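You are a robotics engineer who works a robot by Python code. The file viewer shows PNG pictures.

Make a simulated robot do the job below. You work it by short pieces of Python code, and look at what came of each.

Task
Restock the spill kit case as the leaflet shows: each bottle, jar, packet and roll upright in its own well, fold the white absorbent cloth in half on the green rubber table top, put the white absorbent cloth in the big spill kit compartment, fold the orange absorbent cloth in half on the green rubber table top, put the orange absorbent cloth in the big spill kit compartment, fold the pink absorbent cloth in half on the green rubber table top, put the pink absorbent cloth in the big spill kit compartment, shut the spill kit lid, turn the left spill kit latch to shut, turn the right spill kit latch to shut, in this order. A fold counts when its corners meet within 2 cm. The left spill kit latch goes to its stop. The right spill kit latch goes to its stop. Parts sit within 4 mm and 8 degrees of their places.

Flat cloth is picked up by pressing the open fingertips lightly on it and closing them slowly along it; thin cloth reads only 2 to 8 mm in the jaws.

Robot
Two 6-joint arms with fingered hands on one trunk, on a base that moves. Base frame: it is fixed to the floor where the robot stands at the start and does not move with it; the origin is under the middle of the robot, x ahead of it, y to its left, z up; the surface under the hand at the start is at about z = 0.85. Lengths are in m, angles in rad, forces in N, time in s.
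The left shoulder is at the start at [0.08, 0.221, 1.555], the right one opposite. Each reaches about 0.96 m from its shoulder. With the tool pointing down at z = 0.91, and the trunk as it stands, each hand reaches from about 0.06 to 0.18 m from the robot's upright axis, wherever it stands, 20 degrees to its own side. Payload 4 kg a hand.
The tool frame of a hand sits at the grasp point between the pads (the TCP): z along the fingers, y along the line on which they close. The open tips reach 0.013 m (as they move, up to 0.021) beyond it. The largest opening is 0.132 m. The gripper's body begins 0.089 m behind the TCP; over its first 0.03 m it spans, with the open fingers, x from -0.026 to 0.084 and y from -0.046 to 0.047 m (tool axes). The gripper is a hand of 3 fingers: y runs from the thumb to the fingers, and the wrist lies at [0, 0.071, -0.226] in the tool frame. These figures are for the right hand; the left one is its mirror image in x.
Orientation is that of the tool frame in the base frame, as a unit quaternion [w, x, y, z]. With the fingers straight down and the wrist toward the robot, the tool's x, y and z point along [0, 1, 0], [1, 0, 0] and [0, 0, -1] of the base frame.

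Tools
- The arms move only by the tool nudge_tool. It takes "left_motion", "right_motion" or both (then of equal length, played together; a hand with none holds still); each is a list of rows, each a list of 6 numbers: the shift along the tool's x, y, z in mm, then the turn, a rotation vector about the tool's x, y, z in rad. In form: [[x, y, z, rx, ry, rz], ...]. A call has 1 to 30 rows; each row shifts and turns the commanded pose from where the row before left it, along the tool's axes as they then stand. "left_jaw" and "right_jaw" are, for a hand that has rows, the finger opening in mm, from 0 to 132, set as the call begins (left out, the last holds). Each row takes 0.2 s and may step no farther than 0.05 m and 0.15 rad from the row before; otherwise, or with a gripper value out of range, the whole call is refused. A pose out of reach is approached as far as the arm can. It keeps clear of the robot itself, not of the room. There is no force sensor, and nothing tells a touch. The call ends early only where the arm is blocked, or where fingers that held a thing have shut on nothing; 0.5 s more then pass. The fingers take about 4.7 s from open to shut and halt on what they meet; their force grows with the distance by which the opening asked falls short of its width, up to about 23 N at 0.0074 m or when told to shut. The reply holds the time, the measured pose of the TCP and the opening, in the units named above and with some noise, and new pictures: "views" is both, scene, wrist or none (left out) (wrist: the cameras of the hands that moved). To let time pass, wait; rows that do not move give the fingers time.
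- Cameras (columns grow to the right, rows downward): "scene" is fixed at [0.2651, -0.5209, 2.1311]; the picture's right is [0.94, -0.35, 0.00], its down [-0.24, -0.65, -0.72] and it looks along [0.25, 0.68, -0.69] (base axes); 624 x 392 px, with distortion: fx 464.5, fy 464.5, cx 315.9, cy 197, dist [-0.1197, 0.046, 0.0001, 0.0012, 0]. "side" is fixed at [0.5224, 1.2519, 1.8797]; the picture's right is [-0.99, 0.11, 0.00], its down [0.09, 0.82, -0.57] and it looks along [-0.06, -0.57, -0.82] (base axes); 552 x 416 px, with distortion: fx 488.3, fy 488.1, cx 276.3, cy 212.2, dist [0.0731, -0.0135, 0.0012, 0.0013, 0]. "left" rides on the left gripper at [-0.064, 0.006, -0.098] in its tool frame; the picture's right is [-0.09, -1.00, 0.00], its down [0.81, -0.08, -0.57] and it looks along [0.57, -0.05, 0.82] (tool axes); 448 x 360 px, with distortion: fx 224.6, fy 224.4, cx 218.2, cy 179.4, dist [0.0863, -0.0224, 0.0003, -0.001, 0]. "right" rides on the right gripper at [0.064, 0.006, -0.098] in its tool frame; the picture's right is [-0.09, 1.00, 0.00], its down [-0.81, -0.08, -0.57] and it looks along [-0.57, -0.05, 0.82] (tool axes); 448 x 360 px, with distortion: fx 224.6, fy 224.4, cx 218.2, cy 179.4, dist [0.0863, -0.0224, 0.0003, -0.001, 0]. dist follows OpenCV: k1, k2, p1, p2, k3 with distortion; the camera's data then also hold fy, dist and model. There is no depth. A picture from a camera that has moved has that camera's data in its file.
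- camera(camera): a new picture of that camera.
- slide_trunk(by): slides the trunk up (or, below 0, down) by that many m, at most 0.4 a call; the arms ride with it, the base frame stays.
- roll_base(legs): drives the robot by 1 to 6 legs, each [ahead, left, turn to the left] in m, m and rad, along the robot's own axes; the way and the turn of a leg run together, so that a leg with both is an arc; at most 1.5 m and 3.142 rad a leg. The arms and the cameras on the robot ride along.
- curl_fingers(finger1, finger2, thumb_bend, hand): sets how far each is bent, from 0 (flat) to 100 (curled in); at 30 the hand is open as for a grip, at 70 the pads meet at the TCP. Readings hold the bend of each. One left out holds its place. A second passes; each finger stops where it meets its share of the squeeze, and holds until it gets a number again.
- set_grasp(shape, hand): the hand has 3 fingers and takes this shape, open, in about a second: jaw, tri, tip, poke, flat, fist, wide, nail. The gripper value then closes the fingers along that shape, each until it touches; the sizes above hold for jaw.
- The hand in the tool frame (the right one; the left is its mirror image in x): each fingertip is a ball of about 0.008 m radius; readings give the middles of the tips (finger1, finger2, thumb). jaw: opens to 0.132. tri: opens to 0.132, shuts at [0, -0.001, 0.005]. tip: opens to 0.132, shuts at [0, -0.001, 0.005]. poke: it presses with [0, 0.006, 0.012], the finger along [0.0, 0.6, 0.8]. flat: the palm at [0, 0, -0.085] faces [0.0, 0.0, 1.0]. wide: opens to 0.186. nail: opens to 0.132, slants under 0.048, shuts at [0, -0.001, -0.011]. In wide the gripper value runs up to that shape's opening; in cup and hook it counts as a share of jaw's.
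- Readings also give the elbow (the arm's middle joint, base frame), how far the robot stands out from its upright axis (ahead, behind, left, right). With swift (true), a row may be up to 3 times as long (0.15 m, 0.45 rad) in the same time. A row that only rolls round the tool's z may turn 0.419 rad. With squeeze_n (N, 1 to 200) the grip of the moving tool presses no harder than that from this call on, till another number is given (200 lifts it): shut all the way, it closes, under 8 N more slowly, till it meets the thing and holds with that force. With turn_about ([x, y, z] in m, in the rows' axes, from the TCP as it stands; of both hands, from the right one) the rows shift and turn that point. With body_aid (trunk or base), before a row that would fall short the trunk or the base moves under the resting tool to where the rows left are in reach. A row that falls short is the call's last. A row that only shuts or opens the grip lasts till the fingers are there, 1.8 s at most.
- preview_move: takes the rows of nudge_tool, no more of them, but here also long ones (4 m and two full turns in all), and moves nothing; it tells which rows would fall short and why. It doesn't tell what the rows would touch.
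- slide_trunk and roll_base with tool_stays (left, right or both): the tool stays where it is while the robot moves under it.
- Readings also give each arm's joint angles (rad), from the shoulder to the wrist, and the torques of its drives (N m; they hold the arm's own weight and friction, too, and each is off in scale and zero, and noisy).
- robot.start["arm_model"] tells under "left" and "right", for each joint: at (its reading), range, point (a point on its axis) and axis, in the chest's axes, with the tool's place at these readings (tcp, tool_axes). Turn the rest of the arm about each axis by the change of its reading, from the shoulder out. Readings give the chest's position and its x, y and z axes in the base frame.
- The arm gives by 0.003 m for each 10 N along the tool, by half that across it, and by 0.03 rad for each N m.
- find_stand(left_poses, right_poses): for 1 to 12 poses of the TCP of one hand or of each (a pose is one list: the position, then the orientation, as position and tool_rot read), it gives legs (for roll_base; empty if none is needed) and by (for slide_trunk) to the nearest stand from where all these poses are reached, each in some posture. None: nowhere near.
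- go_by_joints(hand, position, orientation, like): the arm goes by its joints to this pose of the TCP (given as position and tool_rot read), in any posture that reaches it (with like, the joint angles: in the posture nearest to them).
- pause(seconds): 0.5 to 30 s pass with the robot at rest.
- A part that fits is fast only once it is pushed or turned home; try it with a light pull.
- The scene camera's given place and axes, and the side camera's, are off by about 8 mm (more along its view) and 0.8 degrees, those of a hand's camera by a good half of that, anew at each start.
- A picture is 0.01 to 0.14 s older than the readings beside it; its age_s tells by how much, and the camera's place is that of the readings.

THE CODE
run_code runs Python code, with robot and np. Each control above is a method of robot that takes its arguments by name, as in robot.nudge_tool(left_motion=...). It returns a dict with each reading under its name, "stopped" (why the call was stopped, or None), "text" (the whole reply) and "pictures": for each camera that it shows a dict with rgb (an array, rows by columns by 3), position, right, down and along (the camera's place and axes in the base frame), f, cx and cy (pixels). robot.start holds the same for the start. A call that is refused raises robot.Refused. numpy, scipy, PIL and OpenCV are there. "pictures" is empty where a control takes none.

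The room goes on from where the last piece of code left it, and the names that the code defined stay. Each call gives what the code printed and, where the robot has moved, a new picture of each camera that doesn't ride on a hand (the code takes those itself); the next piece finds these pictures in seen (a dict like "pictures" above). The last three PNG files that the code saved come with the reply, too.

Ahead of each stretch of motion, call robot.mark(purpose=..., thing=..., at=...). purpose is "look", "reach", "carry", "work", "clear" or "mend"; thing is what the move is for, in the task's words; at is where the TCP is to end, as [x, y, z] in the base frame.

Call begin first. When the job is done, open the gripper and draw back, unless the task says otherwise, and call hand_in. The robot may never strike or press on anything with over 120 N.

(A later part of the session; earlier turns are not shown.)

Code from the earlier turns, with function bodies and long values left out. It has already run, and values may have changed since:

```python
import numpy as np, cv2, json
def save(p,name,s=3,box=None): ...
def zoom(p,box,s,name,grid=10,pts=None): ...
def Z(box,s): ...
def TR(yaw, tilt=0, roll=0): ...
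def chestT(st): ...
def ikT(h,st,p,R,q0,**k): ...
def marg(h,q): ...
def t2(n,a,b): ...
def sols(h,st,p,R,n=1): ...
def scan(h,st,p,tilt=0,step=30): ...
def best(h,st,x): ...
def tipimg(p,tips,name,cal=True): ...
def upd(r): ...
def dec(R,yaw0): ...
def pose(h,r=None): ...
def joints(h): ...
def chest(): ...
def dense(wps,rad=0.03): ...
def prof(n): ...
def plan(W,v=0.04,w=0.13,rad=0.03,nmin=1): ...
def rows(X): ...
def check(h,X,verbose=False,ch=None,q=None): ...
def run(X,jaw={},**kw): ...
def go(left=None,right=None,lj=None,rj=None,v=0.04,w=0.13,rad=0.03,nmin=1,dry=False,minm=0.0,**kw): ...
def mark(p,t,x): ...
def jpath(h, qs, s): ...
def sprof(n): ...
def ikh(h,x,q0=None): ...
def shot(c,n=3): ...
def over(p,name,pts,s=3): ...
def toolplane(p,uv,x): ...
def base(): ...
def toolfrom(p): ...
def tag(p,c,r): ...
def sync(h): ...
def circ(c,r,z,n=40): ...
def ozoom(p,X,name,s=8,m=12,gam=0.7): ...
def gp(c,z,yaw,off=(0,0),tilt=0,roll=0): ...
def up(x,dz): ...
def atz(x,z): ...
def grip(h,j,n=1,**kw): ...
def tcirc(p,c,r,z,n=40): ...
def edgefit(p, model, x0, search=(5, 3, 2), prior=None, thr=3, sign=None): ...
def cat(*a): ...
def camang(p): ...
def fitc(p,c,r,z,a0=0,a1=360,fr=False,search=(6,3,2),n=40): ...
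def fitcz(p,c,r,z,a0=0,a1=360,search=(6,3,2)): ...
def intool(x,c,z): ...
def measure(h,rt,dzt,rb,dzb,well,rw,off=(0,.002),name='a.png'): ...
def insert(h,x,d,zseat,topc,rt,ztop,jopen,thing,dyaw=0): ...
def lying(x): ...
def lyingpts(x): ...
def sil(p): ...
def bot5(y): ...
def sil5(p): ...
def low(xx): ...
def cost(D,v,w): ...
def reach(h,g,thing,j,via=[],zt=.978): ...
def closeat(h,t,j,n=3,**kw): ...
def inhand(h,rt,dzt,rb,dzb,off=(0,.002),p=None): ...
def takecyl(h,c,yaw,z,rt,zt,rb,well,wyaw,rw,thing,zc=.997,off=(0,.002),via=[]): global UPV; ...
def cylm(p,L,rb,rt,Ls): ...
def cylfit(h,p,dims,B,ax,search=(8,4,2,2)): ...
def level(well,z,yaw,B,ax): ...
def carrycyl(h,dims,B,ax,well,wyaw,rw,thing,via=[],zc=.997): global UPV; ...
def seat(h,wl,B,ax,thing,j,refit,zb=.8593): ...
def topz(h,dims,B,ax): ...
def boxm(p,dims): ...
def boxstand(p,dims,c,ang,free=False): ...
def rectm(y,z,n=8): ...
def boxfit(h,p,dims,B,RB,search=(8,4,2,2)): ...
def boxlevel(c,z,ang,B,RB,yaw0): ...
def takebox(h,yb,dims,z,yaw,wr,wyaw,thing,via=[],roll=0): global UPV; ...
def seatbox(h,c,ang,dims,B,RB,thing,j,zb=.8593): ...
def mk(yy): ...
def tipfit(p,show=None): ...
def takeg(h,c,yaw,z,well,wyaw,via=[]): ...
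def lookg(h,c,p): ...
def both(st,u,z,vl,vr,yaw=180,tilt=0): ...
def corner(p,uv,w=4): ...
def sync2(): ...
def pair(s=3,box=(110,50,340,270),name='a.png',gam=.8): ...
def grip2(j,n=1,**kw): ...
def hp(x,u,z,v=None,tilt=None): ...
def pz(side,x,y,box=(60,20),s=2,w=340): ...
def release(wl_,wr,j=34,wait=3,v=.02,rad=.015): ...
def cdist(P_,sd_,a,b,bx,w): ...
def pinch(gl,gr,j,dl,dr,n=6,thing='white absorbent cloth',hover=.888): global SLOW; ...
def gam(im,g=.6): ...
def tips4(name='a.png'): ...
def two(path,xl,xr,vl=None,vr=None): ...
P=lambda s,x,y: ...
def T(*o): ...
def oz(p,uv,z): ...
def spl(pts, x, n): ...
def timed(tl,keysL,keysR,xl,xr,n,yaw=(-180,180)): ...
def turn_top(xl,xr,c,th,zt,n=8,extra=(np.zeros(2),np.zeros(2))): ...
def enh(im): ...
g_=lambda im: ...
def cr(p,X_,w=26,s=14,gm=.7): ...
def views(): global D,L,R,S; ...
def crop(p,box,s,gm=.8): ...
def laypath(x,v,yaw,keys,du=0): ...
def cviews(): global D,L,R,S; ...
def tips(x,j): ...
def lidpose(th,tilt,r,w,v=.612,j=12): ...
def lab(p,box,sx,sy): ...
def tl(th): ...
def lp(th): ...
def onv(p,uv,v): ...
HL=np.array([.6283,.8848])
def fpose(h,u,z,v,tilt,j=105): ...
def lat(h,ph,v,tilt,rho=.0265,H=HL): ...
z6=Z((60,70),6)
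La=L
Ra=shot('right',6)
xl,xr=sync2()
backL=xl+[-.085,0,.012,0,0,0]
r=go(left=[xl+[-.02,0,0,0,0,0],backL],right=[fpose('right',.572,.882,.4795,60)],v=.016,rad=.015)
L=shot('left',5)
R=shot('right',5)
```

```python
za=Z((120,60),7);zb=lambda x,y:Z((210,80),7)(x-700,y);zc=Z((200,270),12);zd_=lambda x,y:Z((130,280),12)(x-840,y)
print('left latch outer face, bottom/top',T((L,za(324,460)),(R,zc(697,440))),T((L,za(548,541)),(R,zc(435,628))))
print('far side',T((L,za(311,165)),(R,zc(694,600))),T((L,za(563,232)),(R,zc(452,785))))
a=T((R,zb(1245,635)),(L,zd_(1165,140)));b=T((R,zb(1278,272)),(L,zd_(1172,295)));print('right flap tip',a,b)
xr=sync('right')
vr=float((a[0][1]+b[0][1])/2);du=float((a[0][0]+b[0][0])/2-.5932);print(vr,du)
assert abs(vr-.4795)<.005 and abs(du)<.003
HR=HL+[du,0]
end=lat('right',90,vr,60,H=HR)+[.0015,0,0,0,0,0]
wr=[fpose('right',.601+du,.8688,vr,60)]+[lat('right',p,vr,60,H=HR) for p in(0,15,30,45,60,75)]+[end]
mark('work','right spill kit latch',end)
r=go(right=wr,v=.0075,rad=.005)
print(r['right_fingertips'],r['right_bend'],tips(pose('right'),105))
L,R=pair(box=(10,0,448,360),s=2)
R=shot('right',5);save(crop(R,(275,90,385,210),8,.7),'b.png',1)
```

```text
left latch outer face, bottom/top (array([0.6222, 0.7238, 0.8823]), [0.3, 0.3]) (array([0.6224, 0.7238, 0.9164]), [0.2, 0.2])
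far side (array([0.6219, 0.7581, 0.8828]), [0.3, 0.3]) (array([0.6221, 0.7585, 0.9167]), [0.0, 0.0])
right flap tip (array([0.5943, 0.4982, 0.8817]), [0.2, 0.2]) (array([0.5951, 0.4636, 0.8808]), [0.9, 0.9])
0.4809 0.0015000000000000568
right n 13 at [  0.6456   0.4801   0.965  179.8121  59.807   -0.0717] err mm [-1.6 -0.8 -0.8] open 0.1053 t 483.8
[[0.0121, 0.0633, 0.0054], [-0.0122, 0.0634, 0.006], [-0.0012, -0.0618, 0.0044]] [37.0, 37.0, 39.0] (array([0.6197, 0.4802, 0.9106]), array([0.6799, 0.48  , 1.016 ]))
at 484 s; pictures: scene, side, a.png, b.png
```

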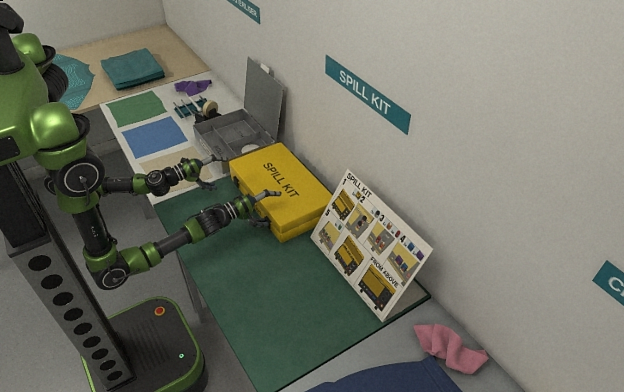

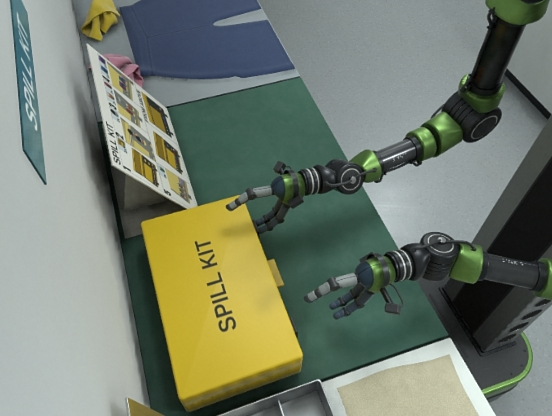

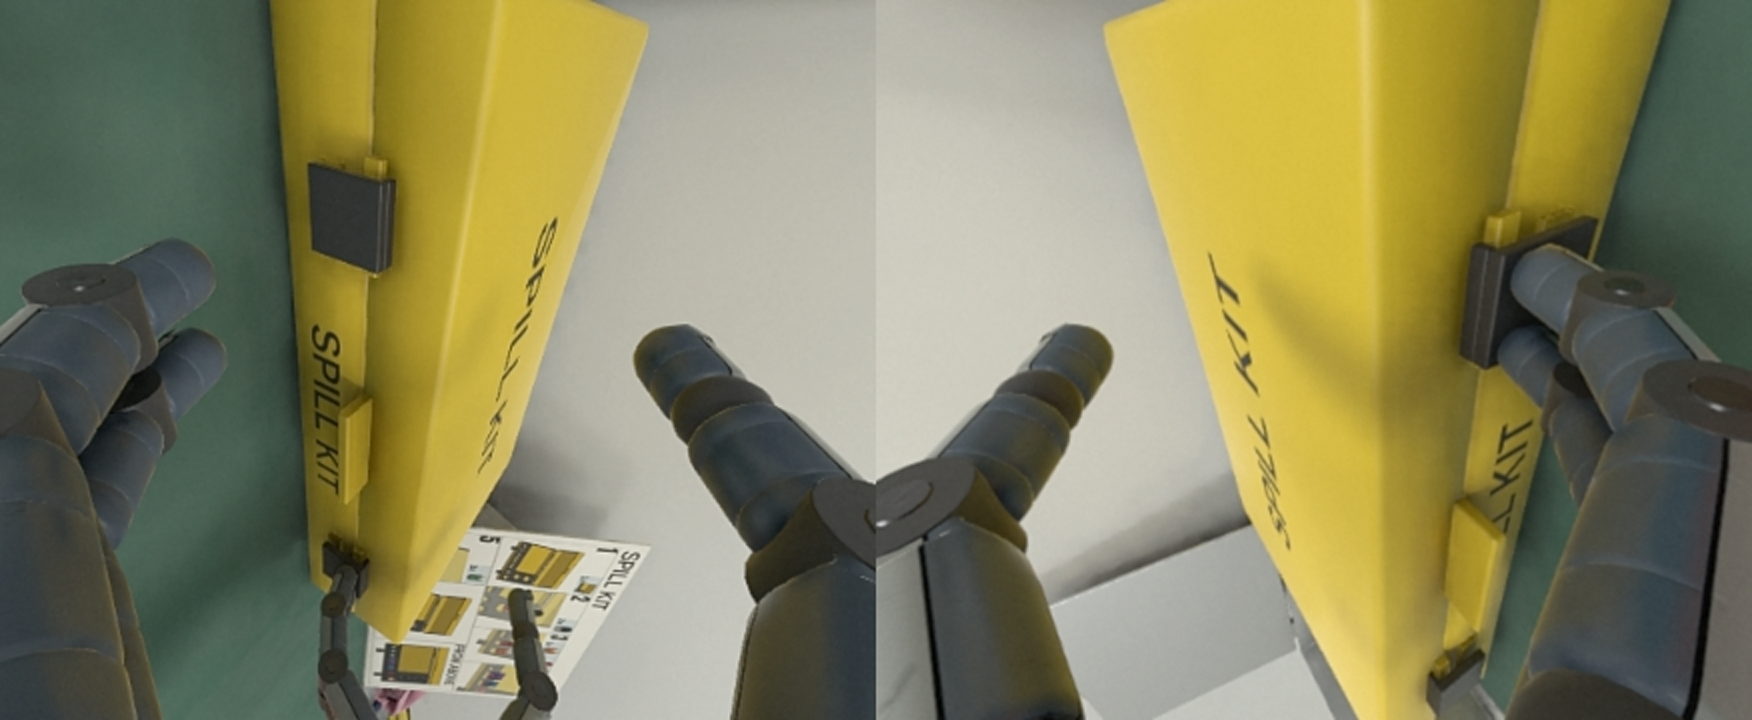

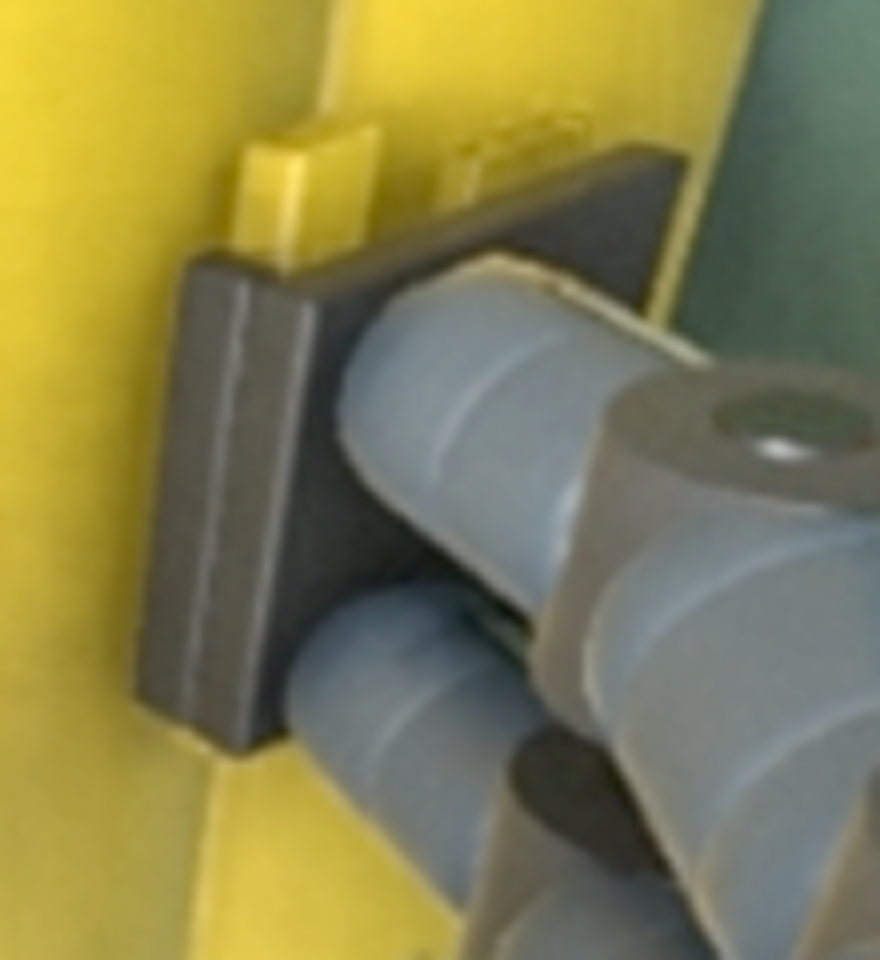

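```python
z8=Z((275,90),8)
p0=onv(R,z8(688,158),.4636);p1=onv(R,z8(312,303),.4636);ang=np.degrees(np.arctan2(p1[0]-p0[0],p1[2]-p0[2]));print(p0,p1,ang)
assert ang>-2
xl,xr=sync2();SLOW=None
bR=np.array([.52,.481,1.01,180,60,0]);bL=np.array([.52,.741,1.01,-180,58,0])
X=go(left=[bL],right=[xr+[-.025,0,0,0,0,0],bR],v=.02,rad=.02,dry=True)
mark('clear','right spill kit latch',bR)
r=run(X)
upd(robot.pause(seconds=1.5))
L,R=pair(box=(10,0,448,360),s=2)
L=shot('left',5);R=shot('right',5)
save(np.hstack([crop(L,(120,60,220,310),4,.7),crop(R,(220,60,320,310),4,.7)]),'b.png',1)
S=shot('scene',3);save(S,'c.png',2)
```

```text
[0.6245 0.4636 0.8797] [0.6247 0.4636 0.9146] 0.32833898177069093
check left 9 ((0.506, 9, 2), 0.0001, 0.03, array([-0.6294, -0.39  ,  2.0592, -1.6702, -0.6141, -1.5443]))
check right 9 ((0.388, 1, 3), 0.0001, 0.07, array([-0.224 , -0.5161,  2.1158, -2.13  , -0.275 , -1.0377]))
left n 9 at [   0.5194    0.7404    1.0097 -180.0975   58.231     0.0853] err mm [-0.6 -0.6 -0.3] open 0.1062 t 486.3
right n 9 at [  0.5225   0.4804   1.0097 179.9988  60.3093   0.1804] err mm [ 2.5 -0.6 -0.3] open 0.1053 t 486.3
at 488 s; pictures: scene, side, a.png, b.png, c.png
```

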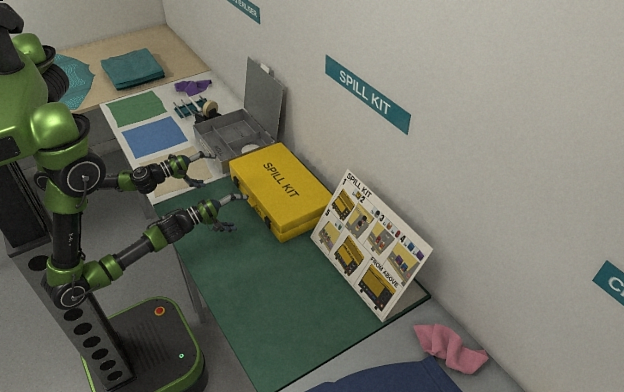

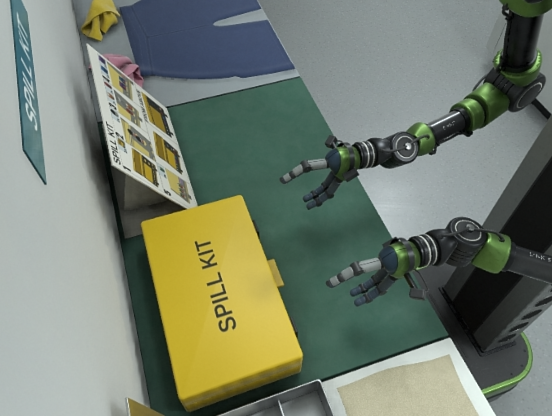

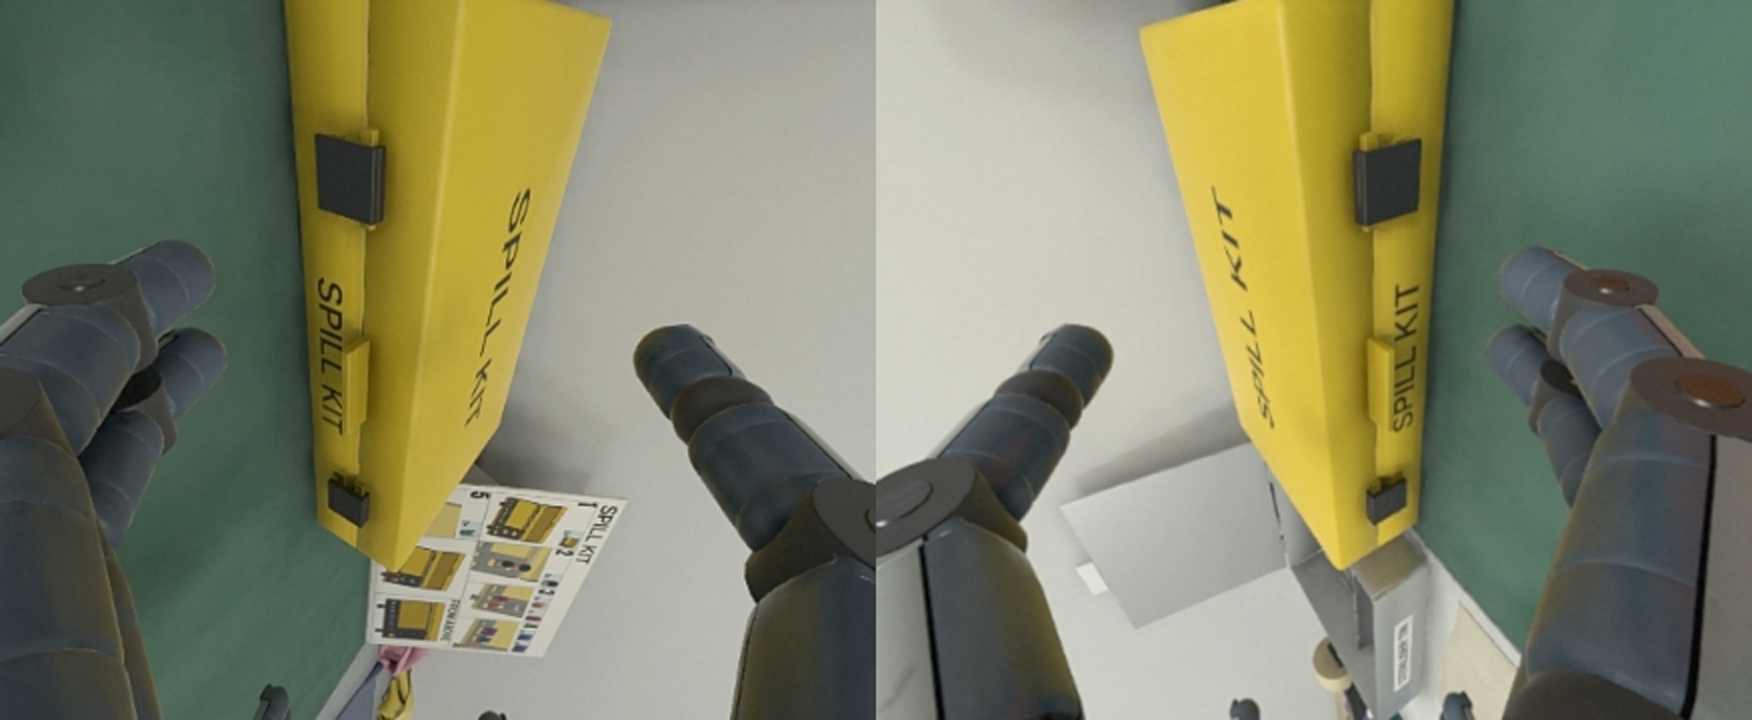

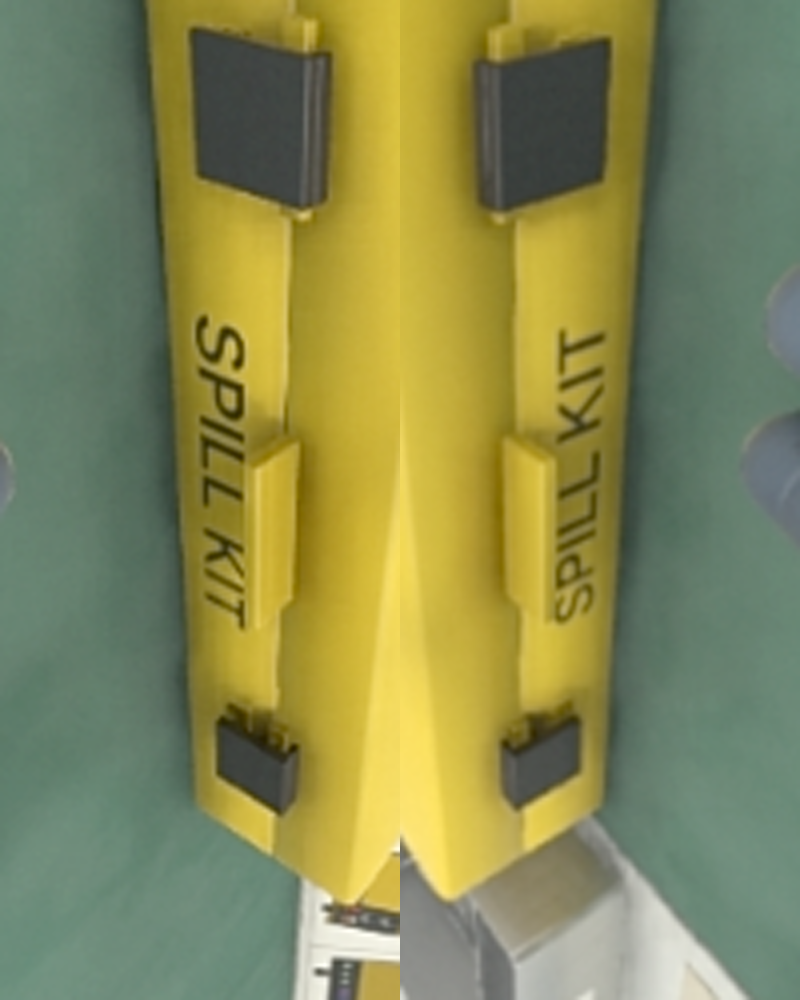

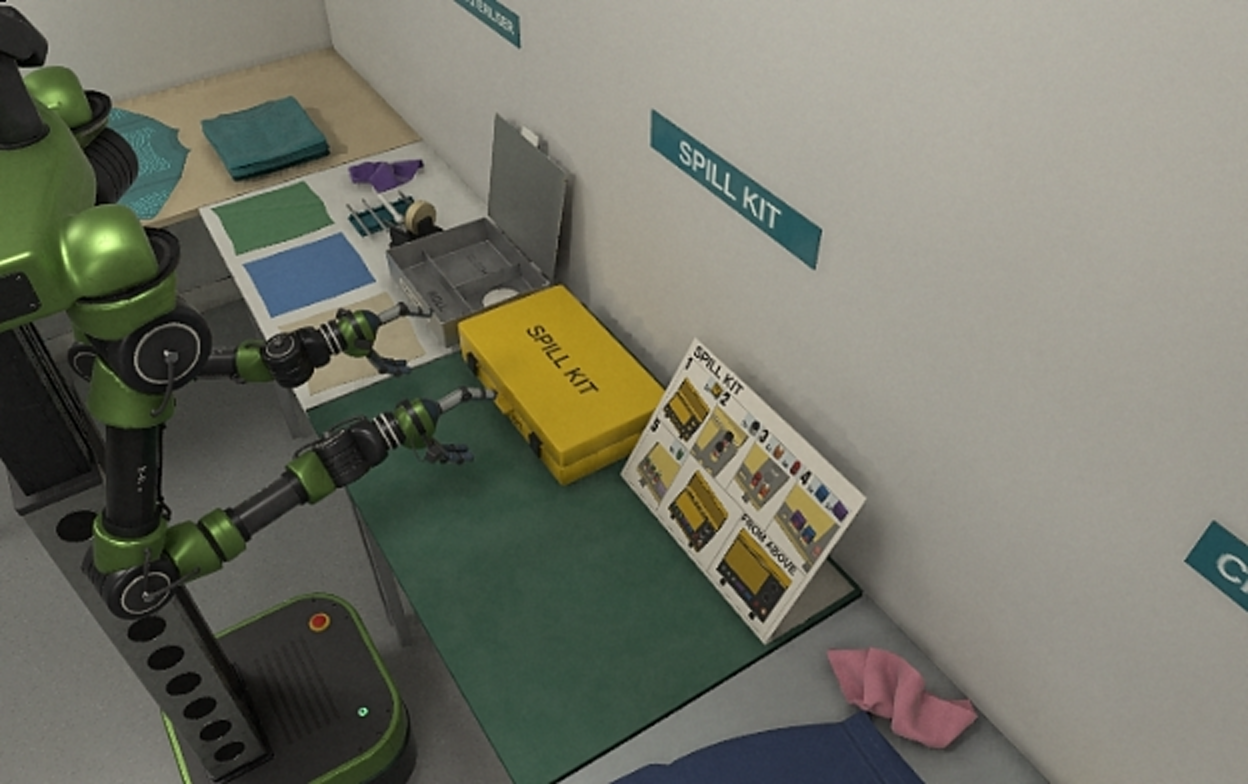

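```python
za=Z((120,60),4);zb=lambda x,y:Z((220,60),4)(x-400,y)
for nm,b0,t0 in(('left',((L,za(197,176)),(R,zb(581,722))),((L,za(304,209)),(R,zb(516,762)))),('right',((R,zb(604,178)),(L,za(217,724))),((R,zb(500,210)),(L,za(283,764))))):
    a=T(*b0);b=T(*t0);print(nm,a,b,np.degrees(np.arctan2(b[0][0]-a[0][0],b[0][2]-a[0][2])))
D=shot('side',3)
st=robot.start['pictures']
save(np.vstack([np.hstack([st['scene']['rgb'],S['rgb']]),np.pad(np.hstack([st['side']['rgb'],D['rgb']]),((0,0),(0,144),(0,0)))]),'a.png',1.4)
```

```text
left (array([0.6222, 0.7237, 0.8824]), [1.1, 1.1]) (array([0.6217, 0.7241, 0.9171]), [0.4, 0.4]) -0.8255304704419943
right (array([0.6244, 0.4974, 0.8802]), [1.2, 1.2]) (array([0.6246, 0.4976, 0.9146]), [1.5, 1.5]) 0.333111243921515
at 488 s; pictures: a.png
```

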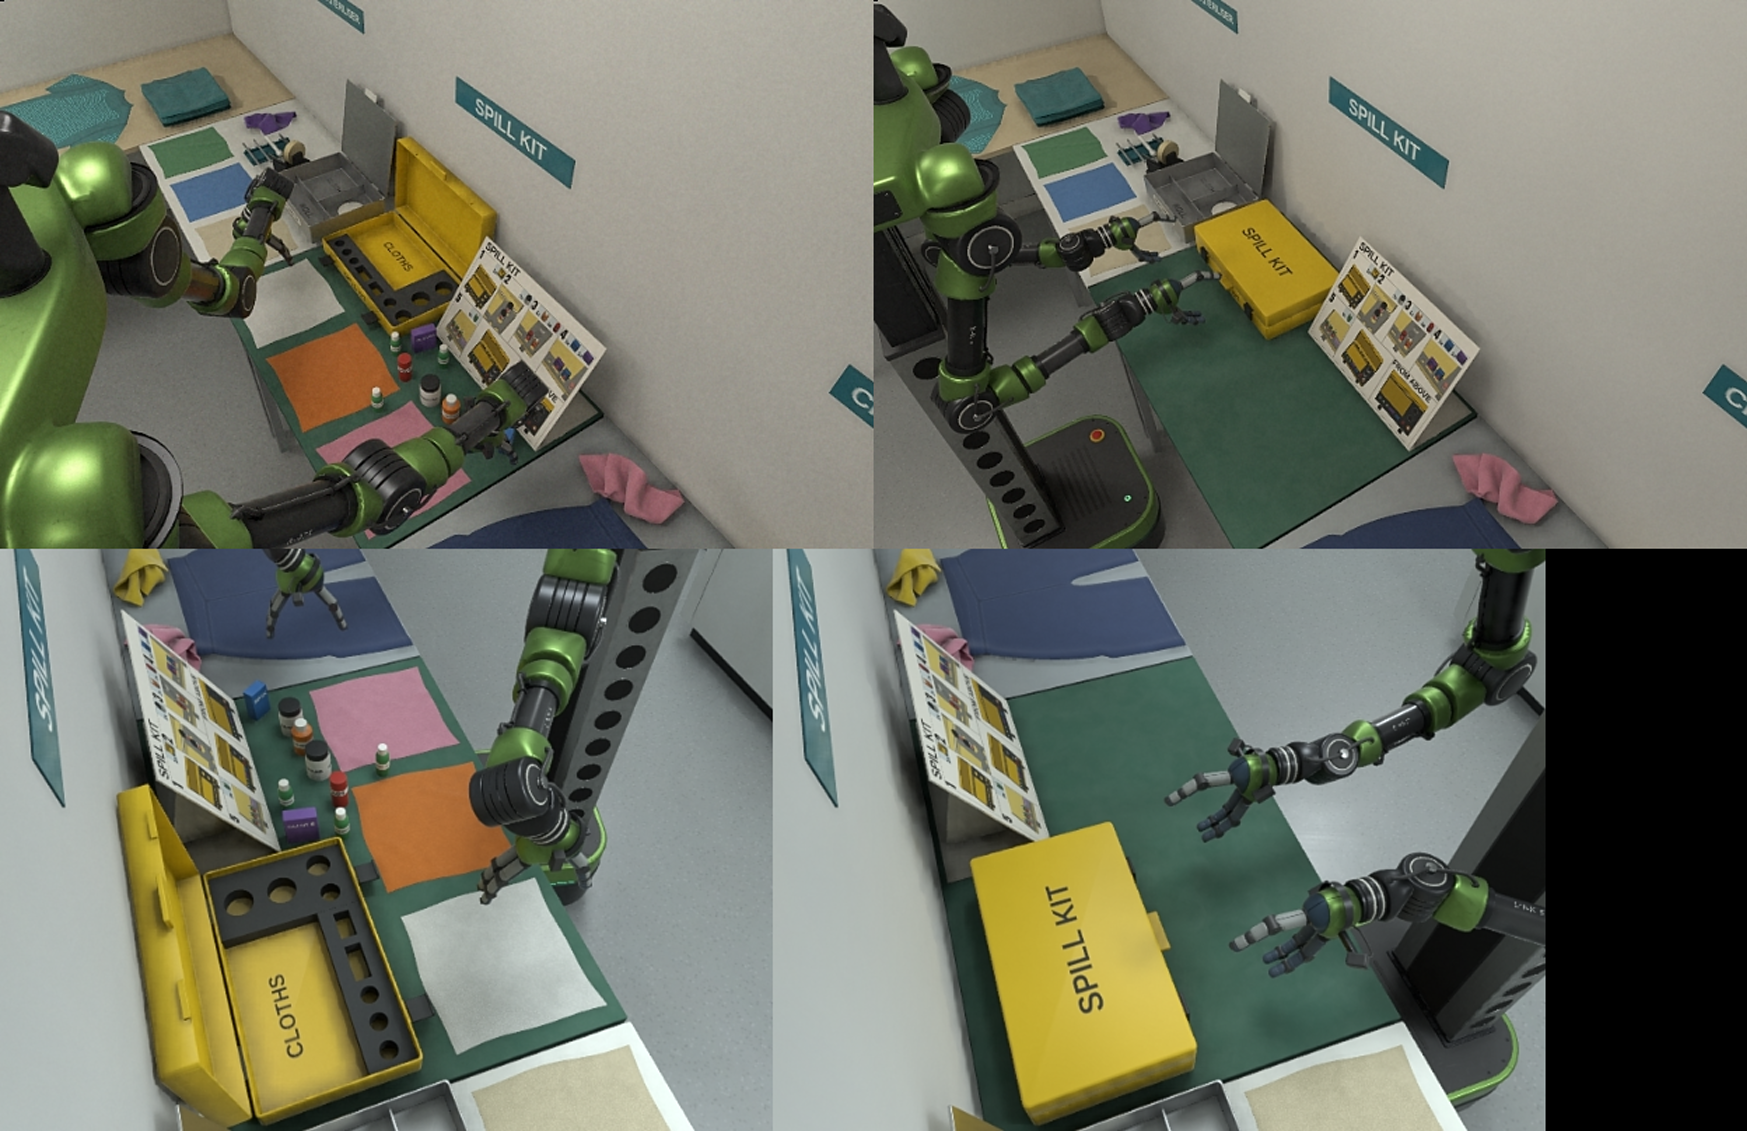

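Request:
hand_in()

```text
Handed in.
```

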